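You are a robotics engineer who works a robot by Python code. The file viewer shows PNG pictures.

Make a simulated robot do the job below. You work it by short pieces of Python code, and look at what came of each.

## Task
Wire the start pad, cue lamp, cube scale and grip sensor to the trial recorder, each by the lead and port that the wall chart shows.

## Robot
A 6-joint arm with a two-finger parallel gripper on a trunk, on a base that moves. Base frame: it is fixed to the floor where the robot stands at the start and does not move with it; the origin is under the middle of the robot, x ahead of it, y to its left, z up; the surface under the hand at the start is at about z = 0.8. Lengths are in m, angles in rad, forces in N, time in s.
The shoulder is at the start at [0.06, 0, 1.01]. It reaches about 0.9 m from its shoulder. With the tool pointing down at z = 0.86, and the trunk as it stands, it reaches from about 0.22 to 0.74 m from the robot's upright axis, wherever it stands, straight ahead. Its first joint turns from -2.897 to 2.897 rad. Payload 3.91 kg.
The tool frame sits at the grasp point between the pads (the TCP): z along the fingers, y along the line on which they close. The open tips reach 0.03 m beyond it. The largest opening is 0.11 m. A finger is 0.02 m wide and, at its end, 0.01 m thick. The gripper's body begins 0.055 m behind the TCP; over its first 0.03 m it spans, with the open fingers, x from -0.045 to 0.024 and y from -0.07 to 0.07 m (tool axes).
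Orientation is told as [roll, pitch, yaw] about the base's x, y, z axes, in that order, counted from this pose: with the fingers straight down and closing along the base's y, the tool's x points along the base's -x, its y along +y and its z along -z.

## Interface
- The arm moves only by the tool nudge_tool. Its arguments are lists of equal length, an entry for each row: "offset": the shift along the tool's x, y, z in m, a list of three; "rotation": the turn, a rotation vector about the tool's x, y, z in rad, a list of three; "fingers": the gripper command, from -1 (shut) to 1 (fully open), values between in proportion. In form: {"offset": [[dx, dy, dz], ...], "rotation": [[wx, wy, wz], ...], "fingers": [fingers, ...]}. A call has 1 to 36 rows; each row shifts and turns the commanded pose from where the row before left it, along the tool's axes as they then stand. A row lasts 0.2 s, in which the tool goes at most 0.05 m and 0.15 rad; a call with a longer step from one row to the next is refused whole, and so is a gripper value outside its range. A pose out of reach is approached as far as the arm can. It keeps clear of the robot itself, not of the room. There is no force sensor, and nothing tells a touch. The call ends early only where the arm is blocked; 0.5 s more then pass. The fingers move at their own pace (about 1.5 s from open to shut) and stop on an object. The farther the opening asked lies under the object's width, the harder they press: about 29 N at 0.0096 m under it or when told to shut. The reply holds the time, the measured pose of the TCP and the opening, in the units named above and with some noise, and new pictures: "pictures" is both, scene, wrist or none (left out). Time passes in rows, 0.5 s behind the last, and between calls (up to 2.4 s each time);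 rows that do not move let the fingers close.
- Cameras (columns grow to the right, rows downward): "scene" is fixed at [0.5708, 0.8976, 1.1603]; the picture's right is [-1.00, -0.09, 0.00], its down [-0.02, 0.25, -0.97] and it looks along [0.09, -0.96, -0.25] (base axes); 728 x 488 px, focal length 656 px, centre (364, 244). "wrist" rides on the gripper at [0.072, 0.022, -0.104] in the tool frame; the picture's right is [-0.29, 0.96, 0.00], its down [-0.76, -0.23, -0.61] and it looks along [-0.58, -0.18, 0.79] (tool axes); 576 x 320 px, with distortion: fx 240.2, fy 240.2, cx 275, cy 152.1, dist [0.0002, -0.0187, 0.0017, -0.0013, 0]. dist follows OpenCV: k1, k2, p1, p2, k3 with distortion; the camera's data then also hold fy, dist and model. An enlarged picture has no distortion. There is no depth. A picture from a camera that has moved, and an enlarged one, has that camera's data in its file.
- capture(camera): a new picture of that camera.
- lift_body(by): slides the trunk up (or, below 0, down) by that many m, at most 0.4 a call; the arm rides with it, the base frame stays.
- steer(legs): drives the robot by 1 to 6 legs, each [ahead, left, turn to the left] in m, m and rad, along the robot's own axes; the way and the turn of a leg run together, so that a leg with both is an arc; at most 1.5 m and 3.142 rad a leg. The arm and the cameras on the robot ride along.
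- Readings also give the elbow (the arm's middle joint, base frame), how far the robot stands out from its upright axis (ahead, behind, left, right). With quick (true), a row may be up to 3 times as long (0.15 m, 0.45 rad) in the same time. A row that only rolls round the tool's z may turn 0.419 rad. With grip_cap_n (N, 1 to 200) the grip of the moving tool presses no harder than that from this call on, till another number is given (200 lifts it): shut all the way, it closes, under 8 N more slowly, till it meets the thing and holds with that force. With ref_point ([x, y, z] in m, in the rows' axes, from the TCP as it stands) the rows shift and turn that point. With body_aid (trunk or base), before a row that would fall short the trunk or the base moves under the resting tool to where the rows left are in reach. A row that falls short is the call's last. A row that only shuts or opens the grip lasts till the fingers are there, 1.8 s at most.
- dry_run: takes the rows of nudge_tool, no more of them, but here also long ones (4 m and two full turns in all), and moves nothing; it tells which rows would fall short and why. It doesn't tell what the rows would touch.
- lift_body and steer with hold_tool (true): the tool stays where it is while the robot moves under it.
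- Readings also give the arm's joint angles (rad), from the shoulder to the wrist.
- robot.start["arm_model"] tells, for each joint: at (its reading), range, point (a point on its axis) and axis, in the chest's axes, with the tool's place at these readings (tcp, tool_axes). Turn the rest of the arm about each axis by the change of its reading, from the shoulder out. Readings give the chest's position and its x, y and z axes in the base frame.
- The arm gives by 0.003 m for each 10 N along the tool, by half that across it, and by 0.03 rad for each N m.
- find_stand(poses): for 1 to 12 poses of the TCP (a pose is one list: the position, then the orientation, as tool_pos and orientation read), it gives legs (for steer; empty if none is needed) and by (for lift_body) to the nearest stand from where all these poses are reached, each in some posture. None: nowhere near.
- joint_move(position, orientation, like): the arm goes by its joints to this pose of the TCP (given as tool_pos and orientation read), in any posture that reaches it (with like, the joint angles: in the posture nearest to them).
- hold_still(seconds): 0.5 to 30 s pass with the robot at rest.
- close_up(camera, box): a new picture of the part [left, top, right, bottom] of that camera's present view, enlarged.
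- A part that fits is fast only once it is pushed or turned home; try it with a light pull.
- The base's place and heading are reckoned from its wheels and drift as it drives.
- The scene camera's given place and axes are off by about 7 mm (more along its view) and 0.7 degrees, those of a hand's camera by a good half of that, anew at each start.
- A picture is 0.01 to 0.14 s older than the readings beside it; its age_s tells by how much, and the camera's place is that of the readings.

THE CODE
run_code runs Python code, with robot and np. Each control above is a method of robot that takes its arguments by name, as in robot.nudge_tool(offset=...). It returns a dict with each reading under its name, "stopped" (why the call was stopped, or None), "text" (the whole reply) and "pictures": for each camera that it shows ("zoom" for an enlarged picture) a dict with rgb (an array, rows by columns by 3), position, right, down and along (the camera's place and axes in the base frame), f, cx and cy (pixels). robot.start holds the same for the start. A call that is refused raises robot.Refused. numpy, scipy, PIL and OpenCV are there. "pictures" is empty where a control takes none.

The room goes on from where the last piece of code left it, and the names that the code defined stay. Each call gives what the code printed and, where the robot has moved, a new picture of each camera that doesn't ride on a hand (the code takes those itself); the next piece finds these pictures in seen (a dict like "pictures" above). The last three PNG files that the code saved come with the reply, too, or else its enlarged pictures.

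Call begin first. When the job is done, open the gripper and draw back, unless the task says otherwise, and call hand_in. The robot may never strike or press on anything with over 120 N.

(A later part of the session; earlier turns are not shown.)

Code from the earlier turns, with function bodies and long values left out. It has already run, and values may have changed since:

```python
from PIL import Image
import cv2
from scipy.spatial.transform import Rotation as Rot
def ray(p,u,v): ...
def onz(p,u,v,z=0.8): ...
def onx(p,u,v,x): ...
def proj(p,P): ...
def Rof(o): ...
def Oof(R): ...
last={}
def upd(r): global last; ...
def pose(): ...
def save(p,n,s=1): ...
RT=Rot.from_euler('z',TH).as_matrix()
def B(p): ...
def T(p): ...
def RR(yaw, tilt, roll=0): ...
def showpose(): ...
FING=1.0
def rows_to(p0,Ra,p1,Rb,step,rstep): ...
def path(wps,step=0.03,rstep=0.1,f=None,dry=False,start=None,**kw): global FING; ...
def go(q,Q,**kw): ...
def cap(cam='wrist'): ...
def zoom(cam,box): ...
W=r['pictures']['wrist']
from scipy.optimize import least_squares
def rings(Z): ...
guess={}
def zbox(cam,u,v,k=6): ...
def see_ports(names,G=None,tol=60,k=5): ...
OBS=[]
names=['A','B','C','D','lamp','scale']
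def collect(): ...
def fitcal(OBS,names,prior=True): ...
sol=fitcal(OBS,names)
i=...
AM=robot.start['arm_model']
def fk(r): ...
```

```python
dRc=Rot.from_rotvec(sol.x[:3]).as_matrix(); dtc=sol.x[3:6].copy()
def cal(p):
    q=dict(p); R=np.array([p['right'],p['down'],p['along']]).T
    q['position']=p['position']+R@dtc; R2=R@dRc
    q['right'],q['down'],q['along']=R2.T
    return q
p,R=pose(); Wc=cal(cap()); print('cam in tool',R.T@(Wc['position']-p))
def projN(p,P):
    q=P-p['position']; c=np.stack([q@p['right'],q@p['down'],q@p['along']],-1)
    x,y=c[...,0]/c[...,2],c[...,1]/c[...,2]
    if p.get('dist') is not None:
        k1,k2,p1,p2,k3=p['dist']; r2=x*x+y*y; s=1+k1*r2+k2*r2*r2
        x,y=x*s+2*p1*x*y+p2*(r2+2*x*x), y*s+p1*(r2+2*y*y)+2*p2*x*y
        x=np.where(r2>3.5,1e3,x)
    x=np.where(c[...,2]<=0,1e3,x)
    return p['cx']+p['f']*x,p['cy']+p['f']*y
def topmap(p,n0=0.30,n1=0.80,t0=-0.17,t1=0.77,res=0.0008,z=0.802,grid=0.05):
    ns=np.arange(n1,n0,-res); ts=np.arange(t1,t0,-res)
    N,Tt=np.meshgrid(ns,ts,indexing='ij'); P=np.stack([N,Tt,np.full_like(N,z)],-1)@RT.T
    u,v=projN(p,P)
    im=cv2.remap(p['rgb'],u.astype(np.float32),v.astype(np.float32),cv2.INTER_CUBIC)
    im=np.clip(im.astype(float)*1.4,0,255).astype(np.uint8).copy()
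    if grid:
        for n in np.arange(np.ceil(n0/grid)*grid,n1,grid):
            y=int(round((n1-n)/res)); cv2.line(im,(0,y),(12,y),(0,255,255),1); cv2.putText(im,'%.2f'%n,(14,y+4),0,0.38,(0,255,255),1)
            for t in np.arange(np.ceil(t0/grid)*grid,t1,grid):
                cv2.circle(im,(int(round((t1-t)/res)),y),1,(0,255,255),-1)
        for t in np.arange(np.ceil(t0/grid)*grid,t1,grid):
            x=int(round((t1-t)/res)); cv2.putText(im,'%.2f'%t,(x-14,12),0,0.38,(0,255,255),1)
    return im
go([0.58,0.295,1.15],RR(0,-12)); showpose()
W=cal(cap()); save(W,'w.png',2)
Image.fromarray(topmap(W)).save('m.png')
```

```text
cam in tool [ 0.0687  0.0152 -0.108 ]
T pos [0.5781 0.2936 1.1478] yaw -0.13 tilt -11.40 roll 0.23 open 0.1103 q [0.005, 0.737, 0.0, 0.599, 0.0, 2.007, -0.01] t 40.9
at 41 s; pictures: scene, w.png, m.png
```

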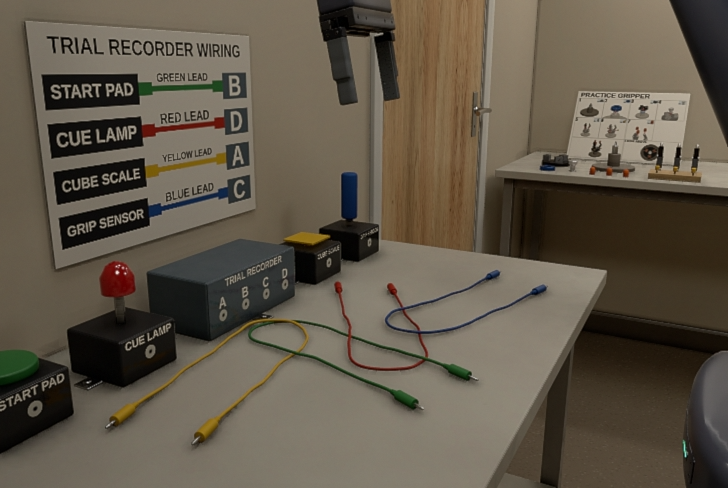

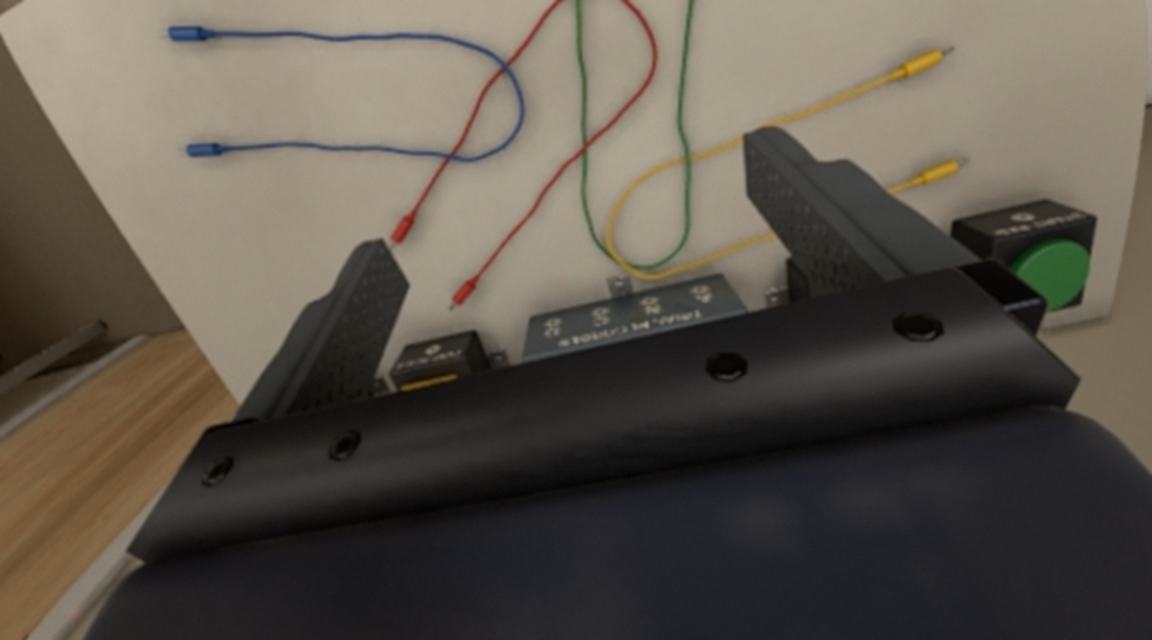

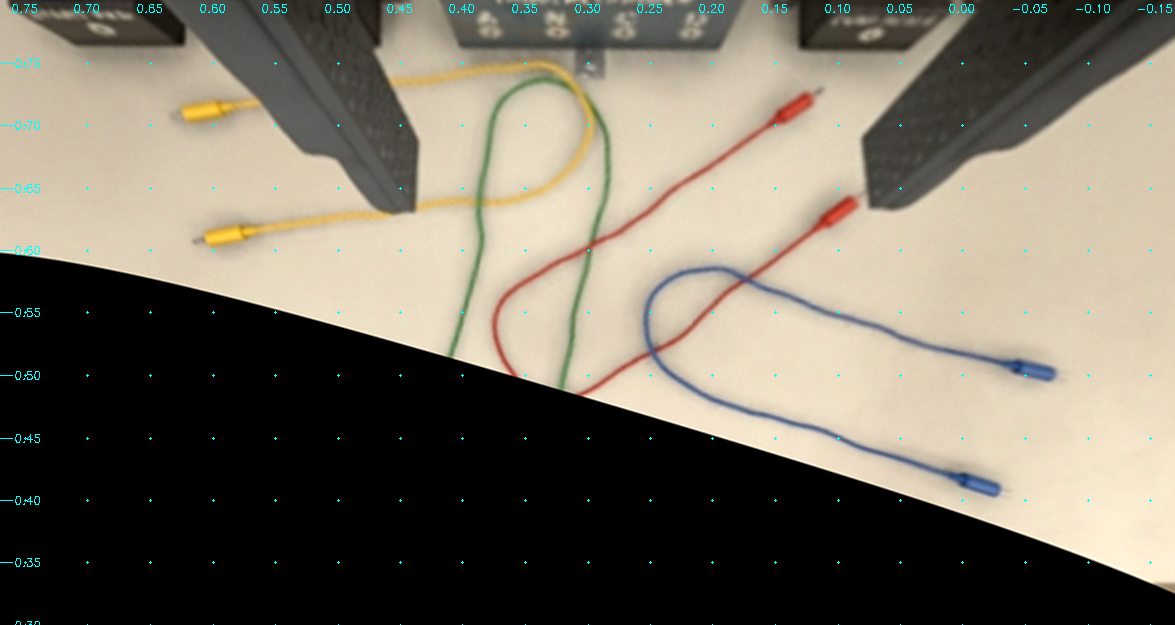

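```python
S=cap('scene')
SOB={}
for n,(u,v) in dict(A=(223,315),B=(245,303),C=(266,293),D=(285,284),lamp=(150,351),scale=(329,263),grip=(370,242),start=(35,409)).items():
    Z=zbox('scene',u,v); pu=np.array([(u-S['cx'])/S['f']*Z['f']+Z['cx'],(v-S['cy'])/S['f']*Z['f']+Z['cy']])
    rs=rings(Z)
    if rs:
        b=min(rs,key=lambda r:np.hypot(*(r[:2]-pu))); SOB[n]=np.array([(b[0]-Z['cx'])/Z['f'],(b[1]-Z['cy'])/Z['f']]); print(n,b,pu, (proj(Z,B(guess[n]))-b[:2]) if n in guess else None)
    if n=='A': save(Z,'z1.png')
    if n=='lamp': save(Z,'z2.png')
    if n=='start': save(Z,'z3.png')
```

```text
A [365.0829 244.2908 366.5984 244.6013  42.3801  70.4302] [364.0517 243.9215] [  4.4611 -14.1288]
B [368.1468 249.2154 369.3527 249.5213  38.975   66.9537] [364.0344 243.9855] [  2.2203 -11.9983]
C [365.4098 247.9137 366.5955 248.3862  35.7793  63.922 ] [364.0225 243.9388] [  0.4782 -10.2497]
D [364.2763 246.0808 365.5822 245.9143  32.6558  61.0162] [364.0212 243.9867] [-1.2103 -8.4031]
lamp [365.9709 245.5478 367.3544 245.8824  54.4842  81.834 ] [364.0409 243.9296] [  0.9961 -14.501 ]
scale [363.4035 241.1741 364.4649 241.4584  26.0373  53.9616] [363.9866 243.9987] [-5.3932 -2.6414]
grip [360.8539 246.1666 361.8563 246.4394  20.7927  48.1546] [363.968  244.0107] [ 8.799  24.2159]
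start [209.721  241.4172 211.3592 241.7736  74.3621 104.7657] [209.954  243.9203] None
at 41 s; pictures: z1.png, z2.png, z3.png
```

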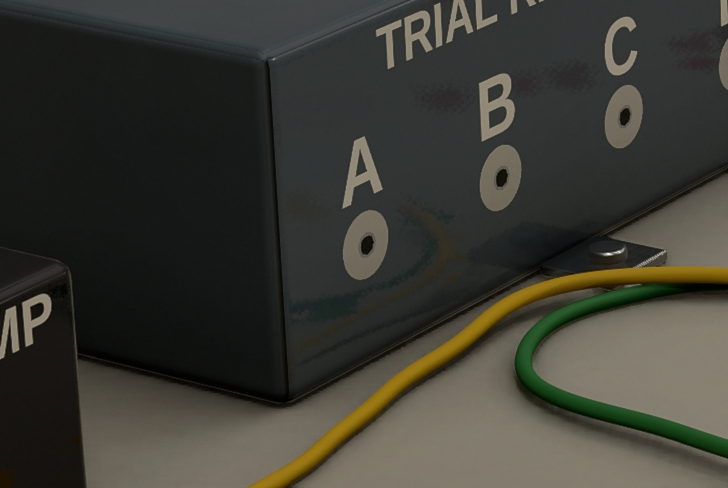

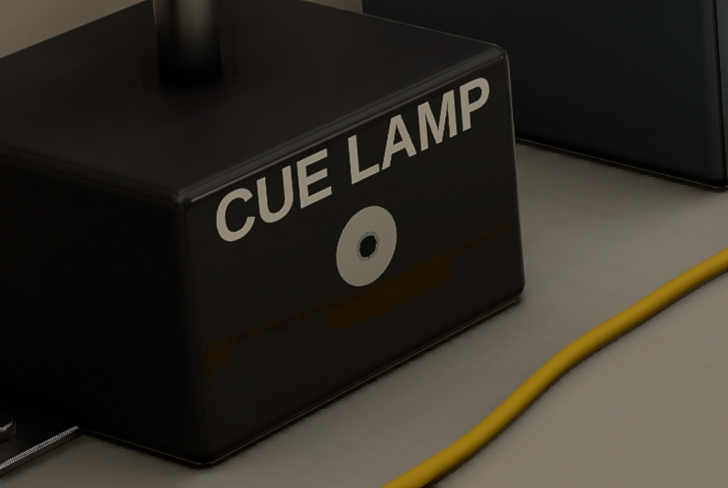

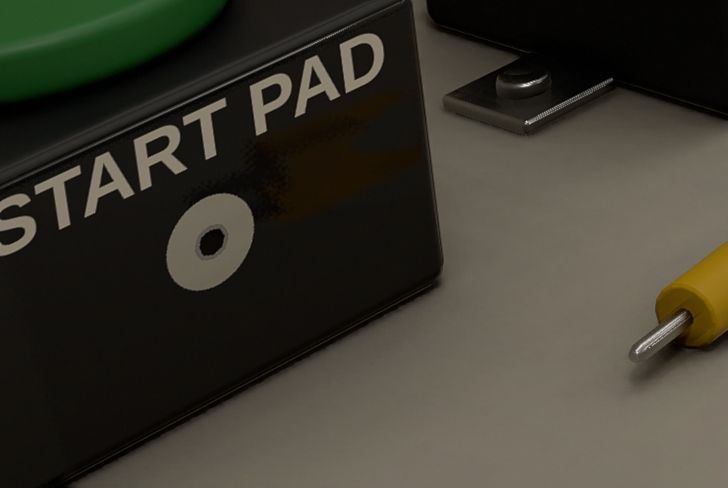

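```python
EST=None
def sync():
    global EST
    EST=pose()
def blend(g=0.3):
    global EST
    p,R=pose(); e=p-EST[0]; w=Rot.from_matrix(EST[1].T@R).as_rotvec()
    if np.linalg.norm(e)>0.004 or np.linalg.norm(w)>0.02:
        print('!! off from command: dp(T)',T(e),'dw',w)
    EST=(EST[0]+g*e,EST[1]@Rot.from_rotvec(g*w).as_matrix())
def fing(op): return float(np.clip(op/0.11*2-1,-1,1))
def path(wps,step=0.03,rstep=0.1,f=None,dry=False,g=0.3,settle=1,**kw):
    global FING,EST
    if f is not None and not dry: FING=f
    p,R=EST; off=[];rot=[]
    for (q,Q) in wps:
        q=B(q); o,w=rows_to(p,R,q,Q,step,rstep); off+=o;rot+=w; p,R=q,Q
    if dry:
        return robot.dry_run(offset=off[:36],rotation=rot[:36],fingers=[FING]*len(off[:36]))['text']
    off+=[[0,0,0]]*settle; rot+=[[0,0,0]]*settle
    for i in range(0,len(off),36):
        r=upd(robot.nudge_tool(offset=off[i:i+36],rotation=rot[i:i+36],fingers=[FING]*len(off[i:i+36]),**kw))
        if r['stopped']: print(r['text']); sync(); return False
    EST=(p,R); blend(g)
    return True
def grip(f,**kw):
    global FING
    FING=f
    upd(robot.nudge_tool(offset=[[0,0,0]]*2,rotation=[[0,0,0]]*2,fingers=[f,f],**kw)); print('opening',last['opening'])
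def here(): return T(EST[0])
def rel(d,**kw): return go(here()+np.array(d,float),EST[1],**kw)
sync()
go([0.50,0.55,1.0],RR(0,0),f=fing(0.04)); showpose()
Sc=cap('scene')
u,v=proj(Sc,EST[0]+[0,0,0.05]); Z1=zbox('scene',u,v,2); save(Z1,'z1.png'); P1=pose()
go([0.50,0.55,1.0],RR(-70,0)); showpose()
Z2=zbox('scene',u,v,2); save(Z2,'z2.png'); P2=pose()
go([0.50,0.55,1.0],RR(20,0)); showpose()
Z3=zbox('scene',u,v,2); save(Z3,'z3.png'); P3=pose()
```

```text
T pos [0.4992 0.55   1.0021] yaw 0.15 tilt -0.17 roll -0.06 open 0.0398 q [-0.527, 0.62, 0.0, 1.216, 0.002, 1.307, 0.515] t 43.6
T pos [0.4988 0.5504 1.0006] yaw -70.03 tilt 0.11 roll -0.23 open 0.0398 q [-0.529, 0.621, 0.0, 1.215, -0.002, 1.307, 1.744] t 46.6
T pos [0.4989 0.5504 1.0002] yaw 20.21 tilt -0.06 roll 0.17 open 0.0398 q [-0.527, 0.62, 0.0, 1.218, 0.003, 1.302, 0.164] t 50.1
at 50 s; pictures: scene, z1.png, z2.png, z3.png
```

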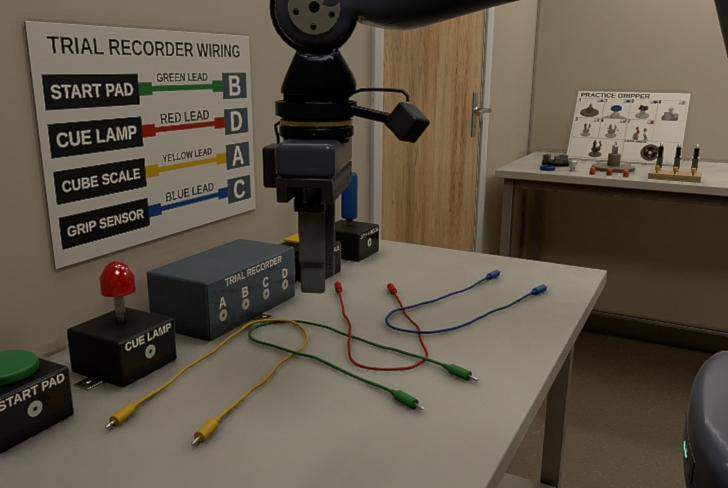

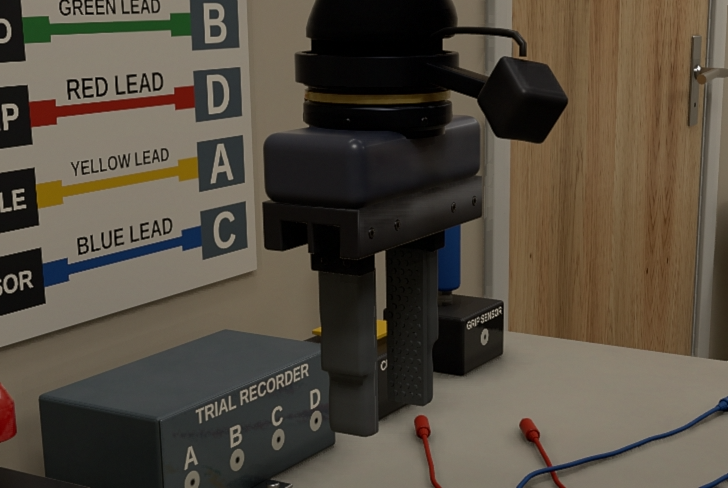

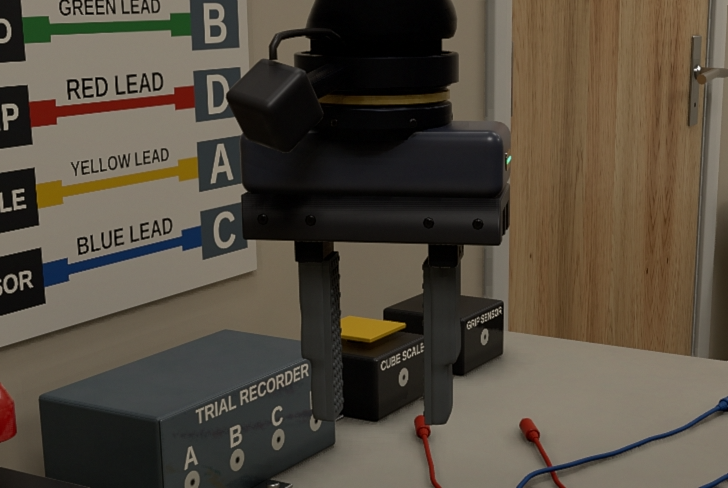

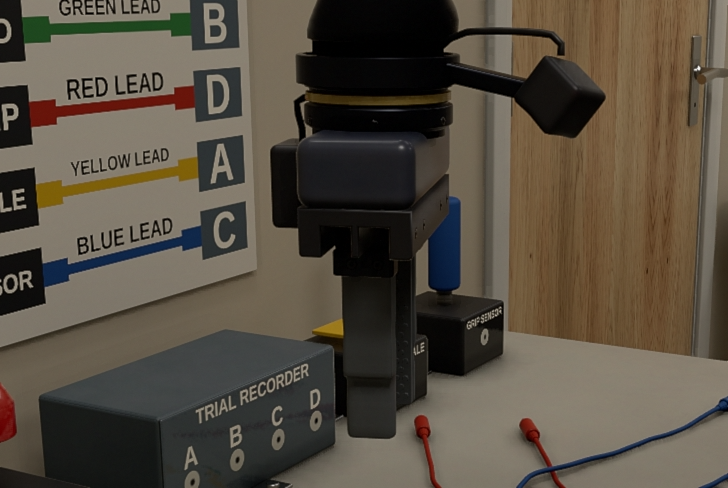

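```python
RS=np.array([S['right'],S['down'],S['along']]).T; PS=np.array(S['position'])
def fitscene(pts):
    def res(x):
        R=RS@Rot.from_rotvec(x[:3]).as_matrix(); out=[]
        for P,xy,w in pts:
            c=R.T@(B(P)-PS-x[3:6]); out+=list((c[:2]/c[2]-xy)*c[2]*1000/w)
        return np.r_[out,x[:3]/0.012,x[3:6]/0.008]
    s=least_squares(res,np.zeros(6),x_scale=0.001); print('scene fit',s.x,np.round(s.fun,1)); return s.x
SX=fitscene([(guess[n],SOB[n],0.4 if n in 'ABCD' else 1.5) for n in names])
def scal(p):
    q=dict(p); q['position']=PS+SX[3:6]; q['right'],q['down'],q['along']=(RS@Rot.from_rotvec(SX[:3]).as_matrix()).T; return q
def onn(p,u,v,n):
    o,d=ray(p,u,v); o=T(o);d=T(d); return o+d*(n-o[0])/d[0]
Sc=scal(S)
for n in SOB: print(n,onn(Sc,SOB[n][0]*Sc['f']+Sc['cx'],SOB[n][1]*Sc['f']+Sc['cy'],0.7574))
ZA=scal(zbox('scene',223,315))
print('rec corner bottom',onn(ZA,288,402,0.7574),'top',onn(ZA,271,58,0.7574))
for Z,P in [(Z1,P1),(Z2,P2),(Z3,P3)]:
    print([np.round(proj(scal(Z),P[0]+P[1]@np.array(c))) for c in [(-0.01,0.03,0.03),(0.01,0.03,0.03),(0.01,0.02,0.03),(0.01,-0.02,0.03)]])
print(path([([0.6,0.2,1.0],RR(-30,20)),([0.705,0.146,0.93],RR(-55,20))],dry=True))
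```

```text
scene fit [-0.0027 -0.0048  0.0036 -0.0037 -0.0078  0.0025] [ 0.6 -0.4  0.2 -0.2 -0.1 -0.  -0.4  0.2 -1.   0.6 -0.4  0.6 -0.2 -0.4
  0.3 -0.5 -1.   0.3]
A [0.7574 0.373  0.8333]
B [0.7574 0.3225 0.8333]
C [0.7574 0.2721 0.8334]
D [0.7574 0.2218 0.8333]
lamp [0.7574 0.5092 0.8333]
scale [0.7574 0.0857 0.8334]
grip [ 0.7574 -0.0703  0.8335]
start [0.7574 0.6657 0.8332]
rec corner bottom [0.7574 0.4026 0.8053] top [0.7574 0.4003 0.8869]
[array([310., 432.]), array([348., 438.]), array([360., 432.]), array([405., 407.])]
[array([308., 411.]), array([297., 424.]), array([318., 425.]), array([404., 428.])]
[array([328., 441.]), array([373., 442.]), array([377., 435.]), array([394., 408.])]
every row is in reach
at 50 s; pictures: scene, 183_zoom.png
```

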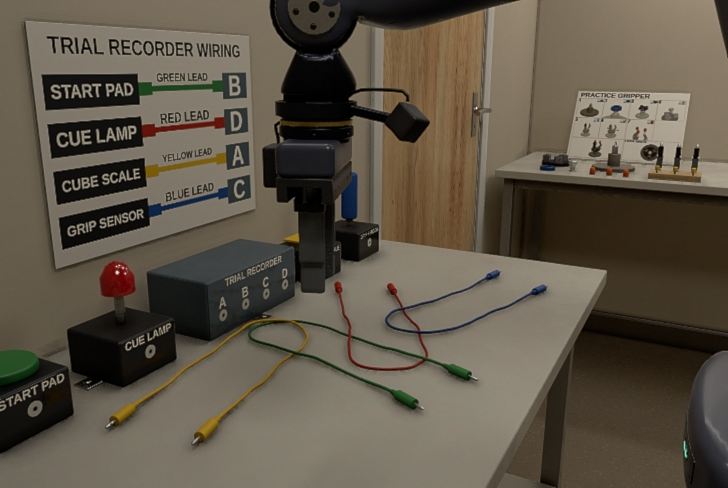

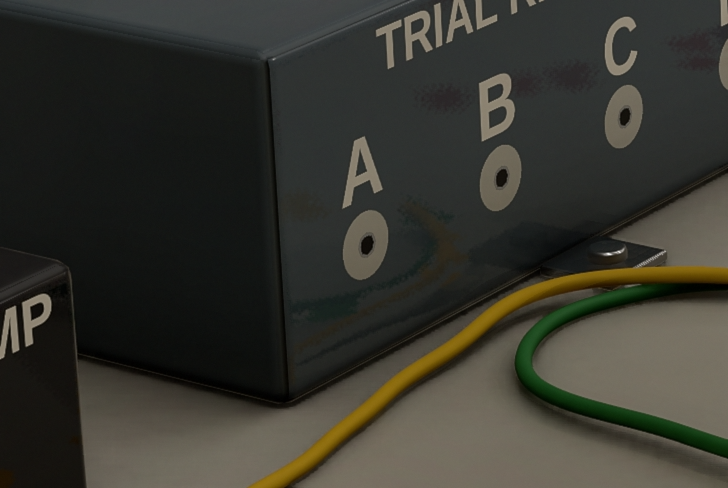

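```python
def xy(Z,u,v): return np.array([(u-Z['cx'])/Z['f'],(v-Z['cy'])/Z['f']])
SPTS=[(guess[n],SOB[n],0.4 if n in 'ABCD' else 1.5) for n in names]
for Z,P,c,uv in [(Z1,P1,(0,0.03,0.03),(349,434)),(Z1,P1,(0.01,-0.02,0.03),(424,405)),(Z2,P2,(0.01,-0.02,0.03),(423,424)),(Z2,P2,(0.01,0.02,0.03),(335,421)),(Z3,P3,(0,0.03,0.03),(371,439))]:
    SPTS.append((T(P[0]+P[1]@np.array(c)),xy(Z,*uv),1.0))
SX=fitscene(SPTS)
Sc=scal(S)
for n in SOB: print(n,onn(Sc,SOB[n][0]*Sc['f']+Sc['cx'],SOB[n][1]*Sc['f']+Sc['cy'],0.7574))
path([([0.6,0.2,1.0],RR(-30,20)),([0.695,0.16,0.93],RR(-55,20))],f=fing(0.07)); showpose()
W=cal(cap()); save(W,'w.png',2)
u,v=proj(W,B([0.714,0.134,0.81])); V1=cal(zbox('wrist',u,v,5)); save(V1,'z1.png',2)
```

```text
scene fit [ 0.0009  0.0122 -0.0024  0.0168 -0.0173 -0.0045] [ 1.1 -0.4  0.6 -0.3  0.1 -0.1 -0.7  0.3 -1.2  0.8 -1.   0.7 -0.7 -0.7
 -0.4 -0.2  0.1  0.7  0.1  0.5 -0.5 -0.   0.1  1.  -0.2  2.1 -2.2 -0.6]
A [0.7574 0.3733 0.8334]
B [0.7574 0.3228 0.8334]
C [0.7574 0.2722 0.8334]
D [0.7574 0.2216 0.8333]
lamp [0.7574 0.5089 0.8334]
scale [0.7574 0.084  0.8333]
grip [ 0.7574 -0.075   0.8332]
start [0.7574 0.6636 0.8335]
T pos [0.6966 0.1604 0.9293] yaw -54.96 tilt 19.88 roll -0.23 open 0.0699 q [0.129, 0.967, 0.0, 0.874, -0.29, 1.079, 0.934] t 54.2
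at 54 s; pictures: scene, w.png, z1.png
```

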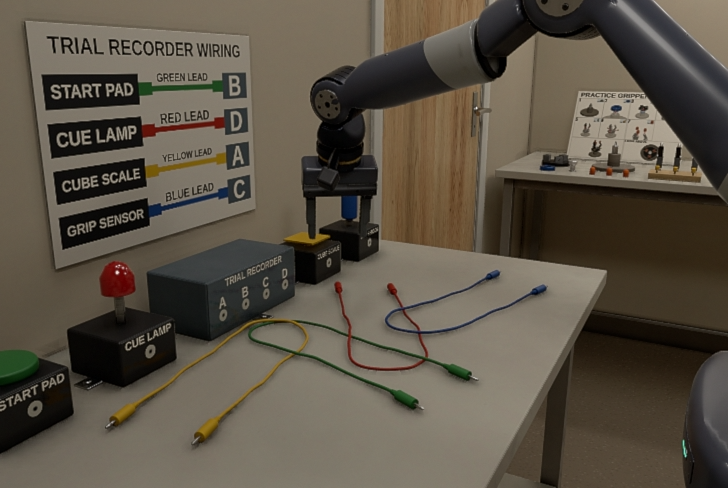

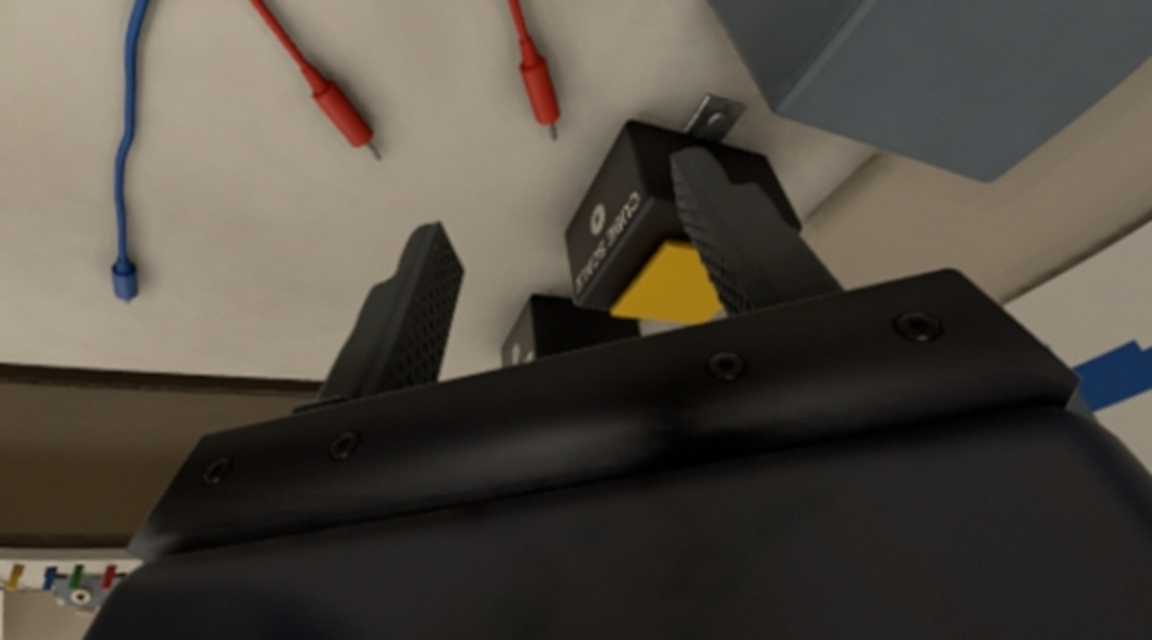

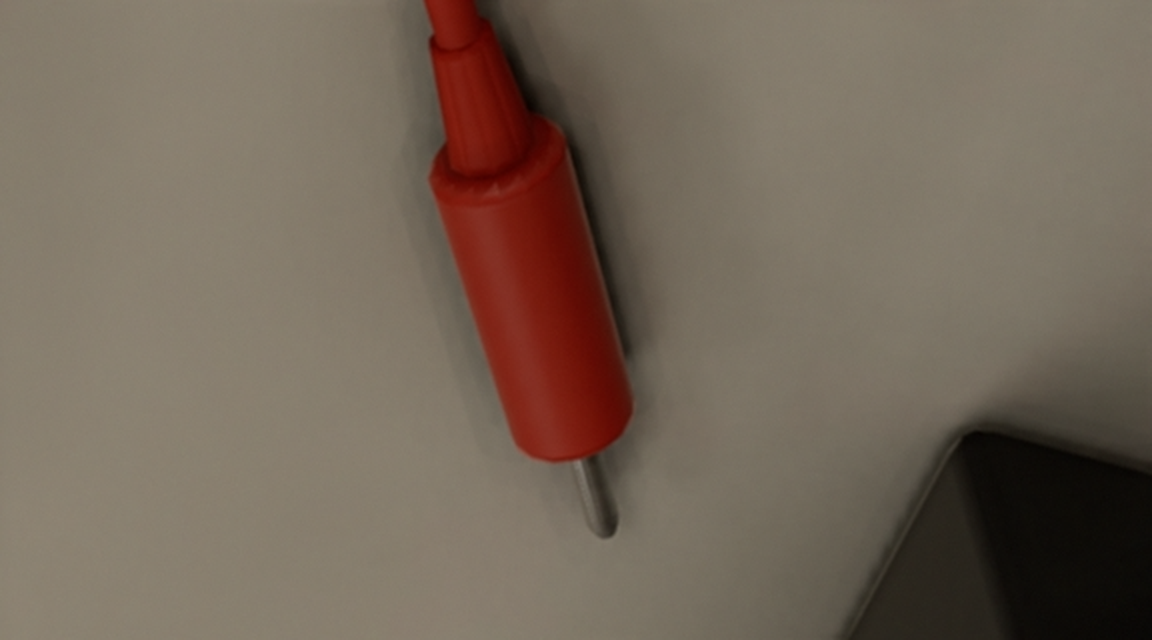

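```python
def rawz(P,k=5):
    W=cap(); u,v=proj(cal(W),B(P)); return cal(zbox('wrist',u,v,k))
Pr1=[0.714,0.134,0.81]
V=[V1]
for q,Q in [([0.69,0.14,0.92],RR(0,10)),([0.66,0.20,0.92],RR(-30,30)),([0.70,0.12,0.93],RR(-55,-5)),([0.69,0.08,0.93],RR(25,10))]:
    go(q,Q); V.append(rawz(Pr1))
def tile(ims,cols=2):
    h,w=ims[0].shape[:2]; rows=(len(ims)+cols-1)//cols
    o=np.zeros((h*rows,w*cols,3),np.uint8)
    for i,m in enumerate(ims): o[i//cols*h:(i//cols+1)*h,i%cols*w:(i%cols+1)*w]=cv2.resize(m,(w,h))
    return o
Image.fromarray(tile([v['rgb'] for v in V])).save('z1.png')
```

```text
at 65 s; pictures: scene, z1.png
```

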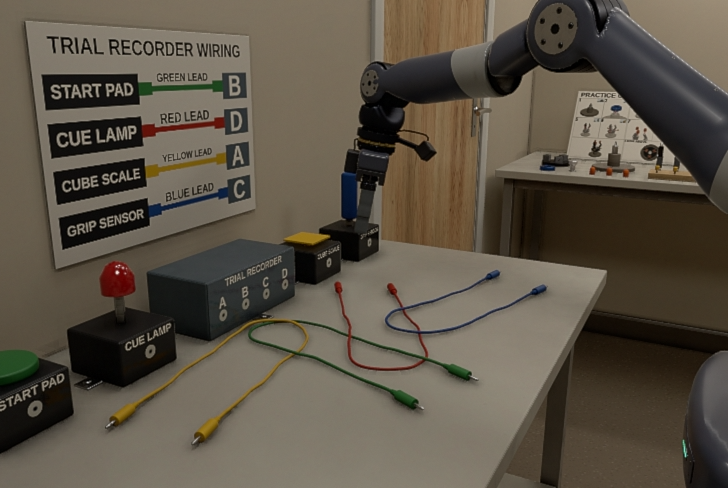

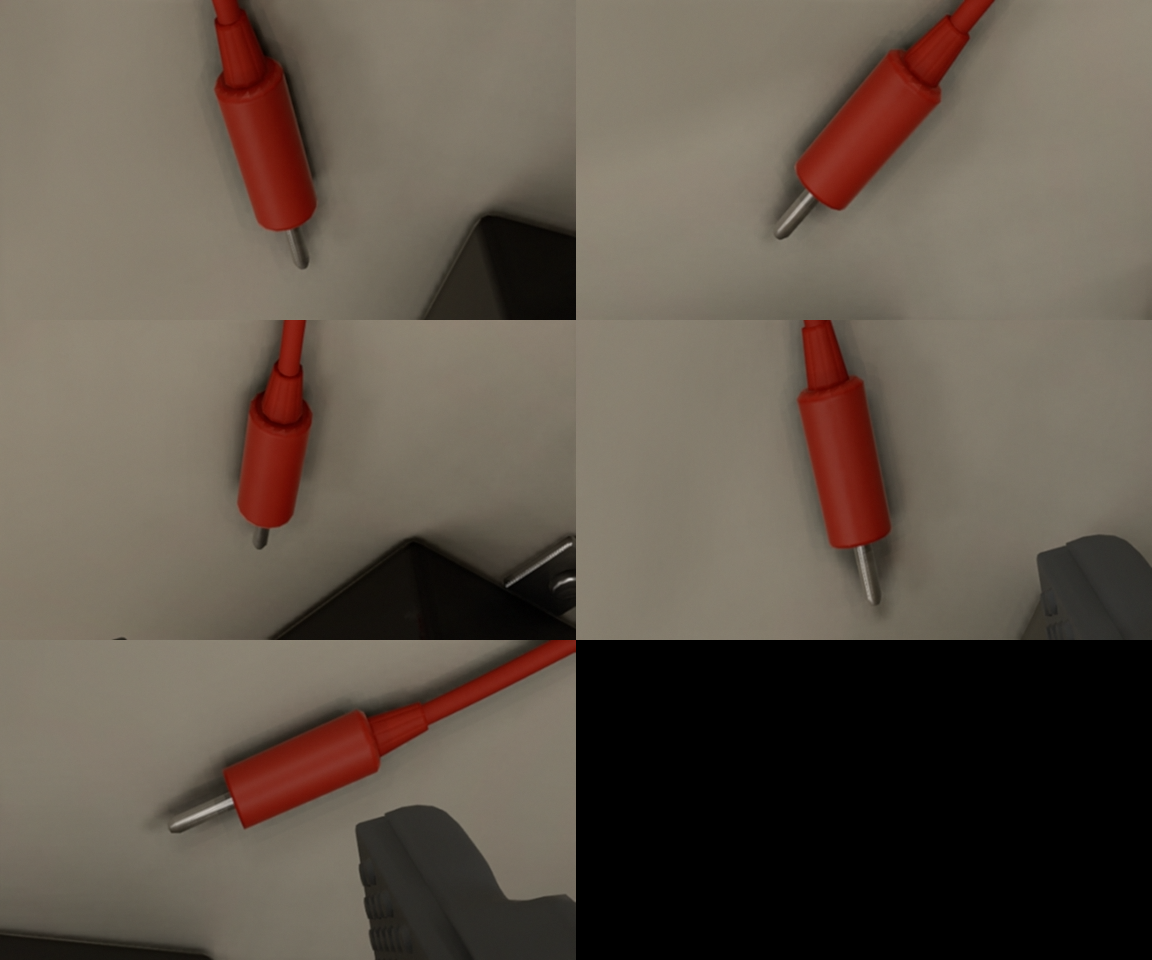

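```python
def colimg(rgb,col):
    f=cv2.GaussianBlur(rgb.astype(np.float32),(0,0),0.8); R,G,Bl=f[...,0],f[...,1],f[...,2]; s=R+G+Bl+20
    if col=='red': return (R-G)/s-0.2
    if col=='green': return (G-R)/s-0.09
    if col=='blue': return (Bl-R)/s-0.11
    if col=='yellow': return ((R+G)/2-Bl)/s-0.22
def contour(Z,col):
    m=(colimg(Z['rgb'],col)>0).astype(np.uint8)
    m=cv2.morphologyEx(m,cv2.MORPH_OPEN,np.ones((3,3),np.uint8))
    m=cv2.resize(m,None,fx=1,fy=1); cs,_=cv2.findContours(m,cv2.RETR_EXTERNAL,cv2.CHAIN_APPROX_NONE)
    cs=[c[:,0,:] for c in cs if len(c)>60]
    c=np.concatenate(cs).astype(float); h,w=m.shape
    return c[(c[:,0]>2)&(c[:,1]>2)&(c[:,0]<w-3)&(c[:,1]<h-3)][::2]
ANG=np.linspace(0,2*np.pi,40,endpoint=False)
def axisof(yaw,pit): return np.array([np.cos(yaw)*np.cos(pit),np.sin(yaw)*np.cos(pit),np.sin(pit)])
def hull(Z,P,a,prof):
    e1=np.cross(a,[0,0,1.]); e1/=np.linalg.norm(e1); e2=np.cross(a,e1)
    pts=np.concatenate([P+a*s+r*(np.outer(np.cos(ANG),e1)+np.outer(np.sin(ANG),e2)) for s,r in prof])
    u,v=projN(Z,pts@RT.T); uv=np.stack([u,v],1)
    from scipy.spatial import ConvexHull
    H=ConvexHull(uv); return uv[H.vertices],H.equations
def sd(H,c): return (c@H[1][:,:2].T+H[1][:,2]).max(1)
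DIM=dict(r=0.007,L=0.032,Lp=0.015,Ls=0.014)
def parts(Z,x,D):
    P=x[:3]; a=axisof(x[3],x[4]); r,L=D['r'],D['L']
    body=hull(Z,P,a,[(0,r-0.0003),(-0.0003,r),(-L+0.0012,r),(-L,r-0.0012)])
    rel_=hull(Z,P,a,[(-L,0.0044),(-L-D['Ls'],0.0028)])
    pin=hull(Z,P,a,[(0,0.002),(D['Lp']-0.003,0.002),(D['Lp']-0.001,0.0014),(D['Lp'],0.0003)])
    return body,rel_,pin
def overlay(Z,x,D=None,c=None,s=1):
    im=cv2.resize(np.clip(Z['rgb'].astype(float)*1.3,0,255).astype(np.uint8),None,fx=s,fy=s,interpolation=cv2.INTER_CUBIC)
    for H in parts(Z,x,D or DIM): cv2.polylines(im,[np.round(((H[0]+0.5)*s-0.5)*16).astype(np.int32)],True,(0,255,255),1,cv2.LINE_AA,4)
    if c is not None:
        for p in c: im[int(p[1]*s),int(p[0]*s)]=(255,255,255)
    return im
def bodyres(Z,x,D,c):
    b,rl,_=parts(Z,x,D); return sd(b,c)+0.5
def select(Z,x,D,c,tol):
    b,rl,_=parts(Z,x,D); db=sd(b,c); dr=sd(rl,c)
    return c[(np.abs(db)<tol)&(dr>4)]
tips=[(303,268),(777-576,238),(260,548-320),(877-576,604-320),(169,829-640)]
Cs=[contour(Z,'red') for Z in V]
x=np.array([0.722,0.122,0.81,np.radians(-55),0, 0.007,0.032,0.015]+[0]*10)
for tol in [30,12,6,3,3]:
    Dd=lambda x:dict(r=x[5],L=x[6],Lp=x[7],Ls=0.014)
    def Zs(i,x):
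        Z=dict(V[i]); Z['cx']=Z['cx']+x[8+2*i]; Z['cy']=Z['cy']+x[9+2*i]; return Z
    sel=[select(Zs(i,x),x,Dd(x),Cs[i],tol) for i in range(5)]
    def res(x):
        out=[]
        for i in range(5):
            Z=Zs(i,x); out.append(bodyres(Z,x,Dd(x),sel[i])*0.3)
            out.append(proj(Z,B(x[:3]+axisof(x[3],x[4])*(x[7]-0.0003)))-tips[i])
        out.append(x[8:]/4)
        return np.concatenate(out)
    s=least_squares(res,x,x_scale=[1e-3]*3+[.02,.02]+[1e-3]*3+[4]*10,loss='soft_l1'); x=s.x
print(x[:3],np.degrees(x[3:5]),x[5:8]*1000,x[8:])
Image.fromarray(tile([overlay(Zs(i,x),x,Dd(x)) for i in range(5)])).save('z1.png')
```

```text
Traceback (most recent call last):
  File "code17", line 53, in res
    Z=Zs(i,x); out.append(bodyres(Z,x,Dd(x),sel[i])*0.3)
                          ~~~~~~~^^^^^^^^^^^^^^^^^^
  File "code17", line 38, in bodyres
    b,rl,_=parts(Z,x,D); return sd(b,c)+0.5
           ~~~~~^^^^^^^
  File "code17", line 28, in parts
    rel_=hull(Z,P,a,[(-L,0.0044),(-L-D['Ls'],0.0028)])
  File "code17", line 22, in hull
    H=ConvexHull(uv); return uv[H.vertices],H.equations
scipy.spatial._qhull.QhullError: QH6013 qhull input error: input is less than 2-dimensional since all points have the same x coordinate 1.187e+06

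While executing:  | qhull i Qt
Options selected for Qhull 2020.2.r 2020/08/31:
  run-id 841137227  incidence  Qtriangulate  _pre-merge  _zero-centrum
  _max-width 2.4e+02  Error-roundoff 8e-10  _one-merge 4e-09
  _near-inside 2e-08  Visible-distance 1.6e-09  U-max-coplanar 1.6e-09
  Width-outside 3.2e-09  _wide-facet 9.6e-09  _maxoutside 4.8e-09
at 65 s; pictures: none, as the robot has not moved
```

```python
def lsq(res,x,sc,**kw):
    sc=np.array(sc,float); s=least_squares(lambda d:res(x+d*sc),np.zeros(len(x)),diff_step=None,**kw); return x+s.x*sc,s
x=np.array([0.722,0.122,0.81,np.radians(-55),0, 0.007,0.032,0.015]+[0]*10)
for tol in [30,12,6,3,3]:
    sel=[select(Zs(i,x),x,Dd(x),Cs[i],tol) for i in range(5)]
    x,s=lsq(res,x,[1e-3]*3+[.02,.02]+[1e-3]*3+[4]*10,loss='soft_l1')
print(x[:3],np.degrees(x[3:5]),x[5:8]*1000,x[8:])
Image.fromarray(tile([overlay(Zs(i,x),x,Dd(x)) for i in range(5)])).save('z1.png')
```

```text
[0.7172 0.1236 0.8084] [-56.3308   1.1481] [ 6.0657 28.3959 13.8854] [ 2.3344  3.3396  4.7777 -0.085  -1.0764 -0.3789  3.0561  0.0981  1.7859
 -5.6105]
at 65 s; pictures: z1.png
```

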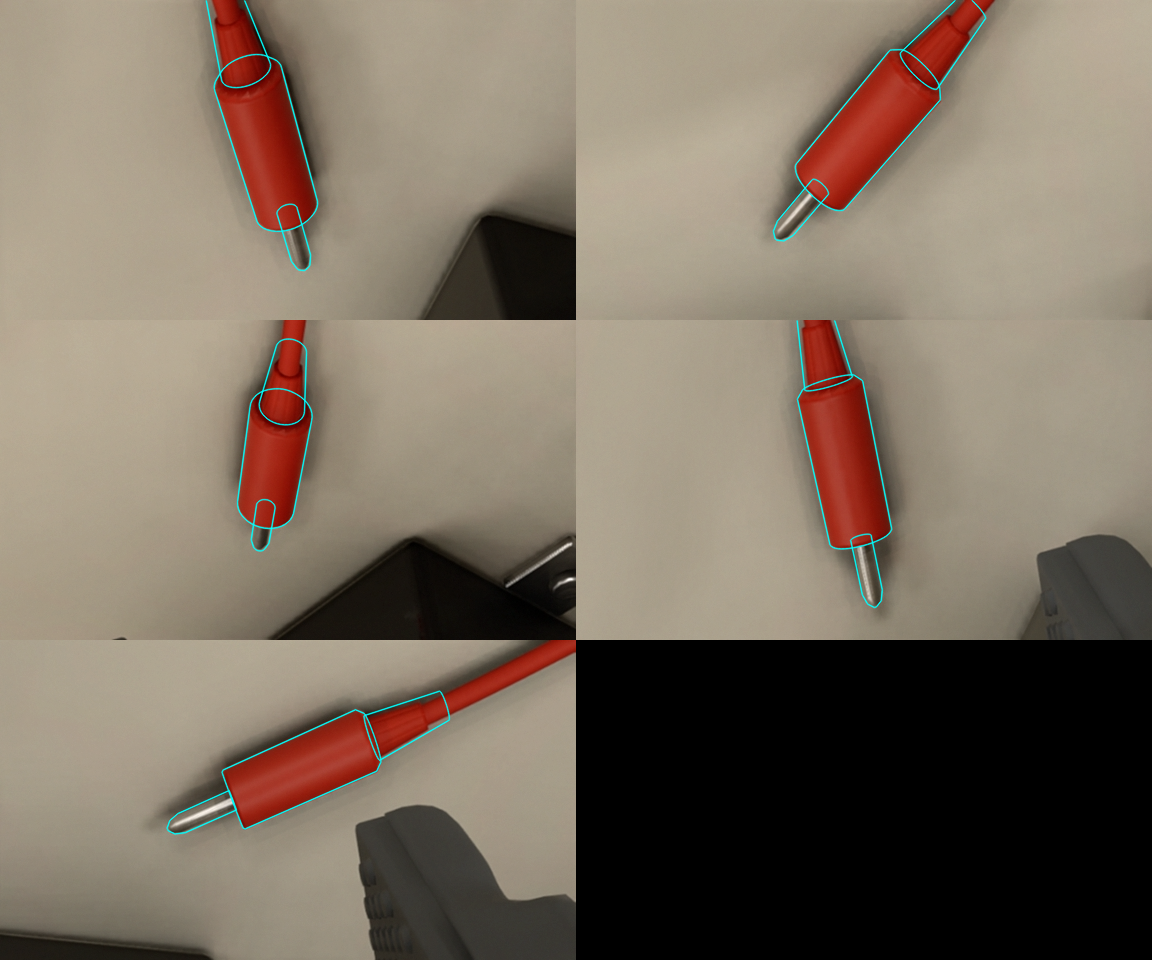

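```python
ts=[];rs_=[]
for o,(p,R) in OBS:
    v=list(o.values())[0]; ts.append(R.T@(v['pos']-p)); rs_.append(R.T@v['R'])
print(np.mean(ts,0),np.std(ts,0))
Rn=Rot.from_matrix(np.array(rs_)).mean().as_matrix(); tn=np.mean(ts,0)
RTC=Rn@dRc; TTC=tn+Rn@dtc; print(TTC)
def wc(p,ps=None):   # wrist picture posed by the tracked tool pose
    P,R=ps or EST; q=dict(p); q['position']=P+R@TTC; q['right'],q['down'],q['along']=(R@RTC).T; return q
W0=cap()
def wz(Pt,k=5):
    u,v=proj(wc(W0),B(Pt)); return wc(zbox('wrist',u,v,k))
DIM=dict(r=0.006,L=0.028,Lp=0.014,Ls=0.010)
def parts(Z,x,D):
    P=x[:3]; a=axisof(x[3],x[4]); r,L=D['r'],D['L']
    body=hull(Z,P,a,[(0,r-0.0002),(-0.0002,r),(-L+0.0012,r),(-L,r-0.0012)])
    rel_=hull(Z,P,a,[(-L,0.0037),(-L-D['Ls'],0.0024)])
    pin=hull(Z,P,a,[(0,0.00175),(D['Lp']-0.003,0.00175),(D['Lp']-0.001,0.0013),(D['Lp'],0.0003)])
    return body,rel_,pin
ZP=0.8087
def fitplug(Z,x0,col,free=False,tols=(45,25,12,6,3,3)):
    c=contour(Z,col); x=np.array(x0,float)
    idx=[0,1,2,3,4] if free else [0,1,3]; sc=np.array([1e-3,1e-3,1e-3,.03,.03])[idx]
    for tol in tols:
        sl=select(Z,x,DIM,c,tol)
        def res(y):
            xx=x.copy(); xx[idx]=y; return bodyres(Z,xx,DIM,sl)
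        y,s=lsq(res,x[idx],sc,loss='soft_l1'); x[idx]=y
    print('plug',x[:3],'yaw %.1f pitch %.1f'%tuple(np.degrees(x[3:5])),'n',len(sl),'rms %.2f'%np.sqrt(np.mean(s.fun**2)))
    return x
def initplug(Z,x0,col):
    # coarse: thick part of the colour mask
    m=(colimg(Z['rgb'],col)>0).astype(np.uint8); dt=cv2.distanceTransform(m,cv2.DIST_L2,5)
    ys,xs=np.nonzero(dt>0.8*dt.max())
    P=np.array([T(onz(Z,u,v,ZP)) for u,v in zip(xs[::5],ys[::5])]); c=P.mean(0)
    w,Vv=np.linalg.eigh(np.cov(P[:,:2].T)); d=Vv[:,-1]
    if d@axisof(x0[3],0)[:2]<0: d=-d
    yaw=np.arctan2(d[1],d[0]); yaw=x0[3]+(yaw-x0[3]+np.pi)%(2*np.pi)-np.pi
    return np.r_[c+axisof(yaw,0)*0.014,yaw,0]
TILT=15; DG=0.0135; ZC=0.0273
def grasp_pose(x,up=0,tilt=None,back=0):
    th=tilt if tilt is not None else TILT
    Q=RR(np.degrees(x[3]),th); zc=0.03-(0.0053-0.01*np.sin(np.radians(th)))/np.cos(np.radians(th))
    c=x[:3]-axisof(x[3],0)*(DG+back); c[2]=ZP+up
    return c-RT.T@Q@np.array([0,0,zc]),Q
xp=np.array([0.7172,0.1236,ZP,np.radians(-56.3),0])
path([grasp_pose(xp,0.09),grasp_pose(xp,0.03)],f=fing(0.034)); showpose()
Z=wz(xp[:3]-axisof(xp[3],0)*0.014,4); xp=fitplug(Z,initplug(Z,xp,'red'),'red'); fitplug(Z,xp,'red',True,(4,3))
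Image.fromarray(overlay(Z,xp,s=2)).save('z1.png')
```

```text
[ 0.0721  0.0218 -0.1048] [0.0007 0.0008 0.001 ]
[ 0.0679  0.0158 -0.1067]
T pos [0.7061 0.1422 0.8644] yaw -56.40 tilt 14.78 roll -0.00 open 0.0338 q [0.175, 1.114, 0.0, 0.778, -0.209, 1.075, 0.887] t 68.8
plug [0.7176 0.1214 0.8087] yaw -56.8 pitch 0.0 n 184 rms 1.25
plug [0.7169 0.123  0.8111] yaw -56.7 pitch 0.7 n 184 rms 0.85
at 69 s; pictures: scene, z1.png
```

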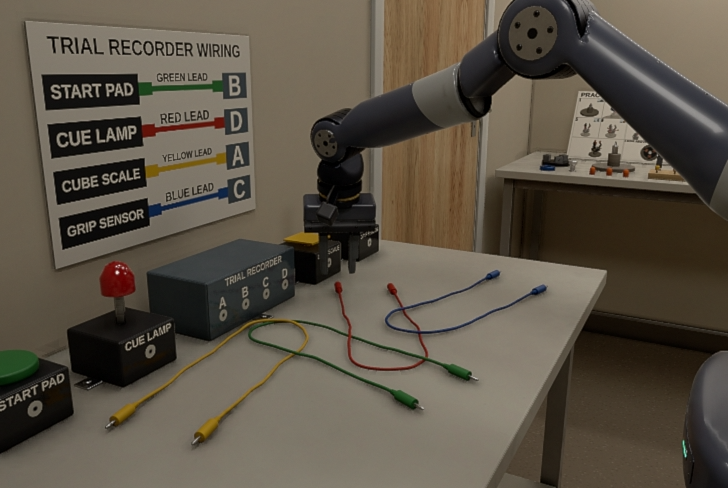

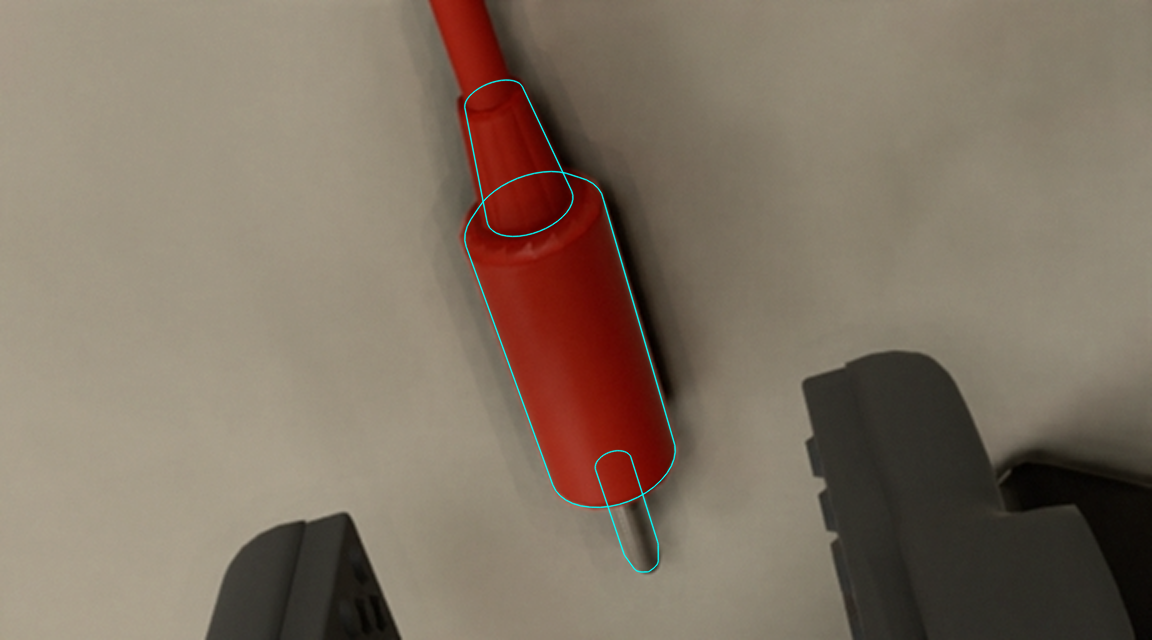

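```python
go(*grasp_pose(xp,0.11))
FV=[]
def toolcam(p):
    q=dict(p); q['position']=TTC; q['right'],q['down'],q['along']=RTC.T; return q
ims=[]
for op in [0.10,0.06,0.02]:
    grip(fing(op)); w=last['opening']
    for sgn in (-1,1):
        u,v=proj(toolcam(W0),np.array([0.0,sgn*w/2,0.03])); Z=toolcam(zbox('wrist',u,v,5)); FV.append((Z,w,sgn))
        im=np.clip(Z['rgb'].astype(float)*1.6,0,255).astype(np.uint8)
        for xx in (0.01,-0.01):
            uv=proj(Z,np.array([xx,sgn*w/2,0.03])); print(op,sgn,xx,uv); cv2.circle(im,tuple(int(round(a)) for a in uv),2,(0,255,255),-1)
        ims.append(im)
Image.fromarray(tile(ims)).save('z1.png')
```

```text
opening 0.1
0.1 -1 0.01 [253.1755  95.9275]
0.1 -1 -0.01 [320.7874 219.6847]
0.1 1 0.01 [279.7015  81.2003]
0.1 1 -0.01 [291.4124 234.93  ]
opening 0.06
0.06 -1 0.01 [257.4765  92.7989]
0.06 -1 -0.01 [316.0353 222.3587]
0.06 1 0.01 [273.5698  84.2943]
0.06 1 -0.01 [298.6684 232.0242]
opening 0.0198
0.02 -1 0.01 [262.366   89.9989]
0.02 -1 -0.01 [310.719  225.3183]
0.02 1 0.01 [267.8949  86.6212]
0.02 1 -0.01 [305.318  228.2485]
at 74 s; pictures: scene, z1.png
```

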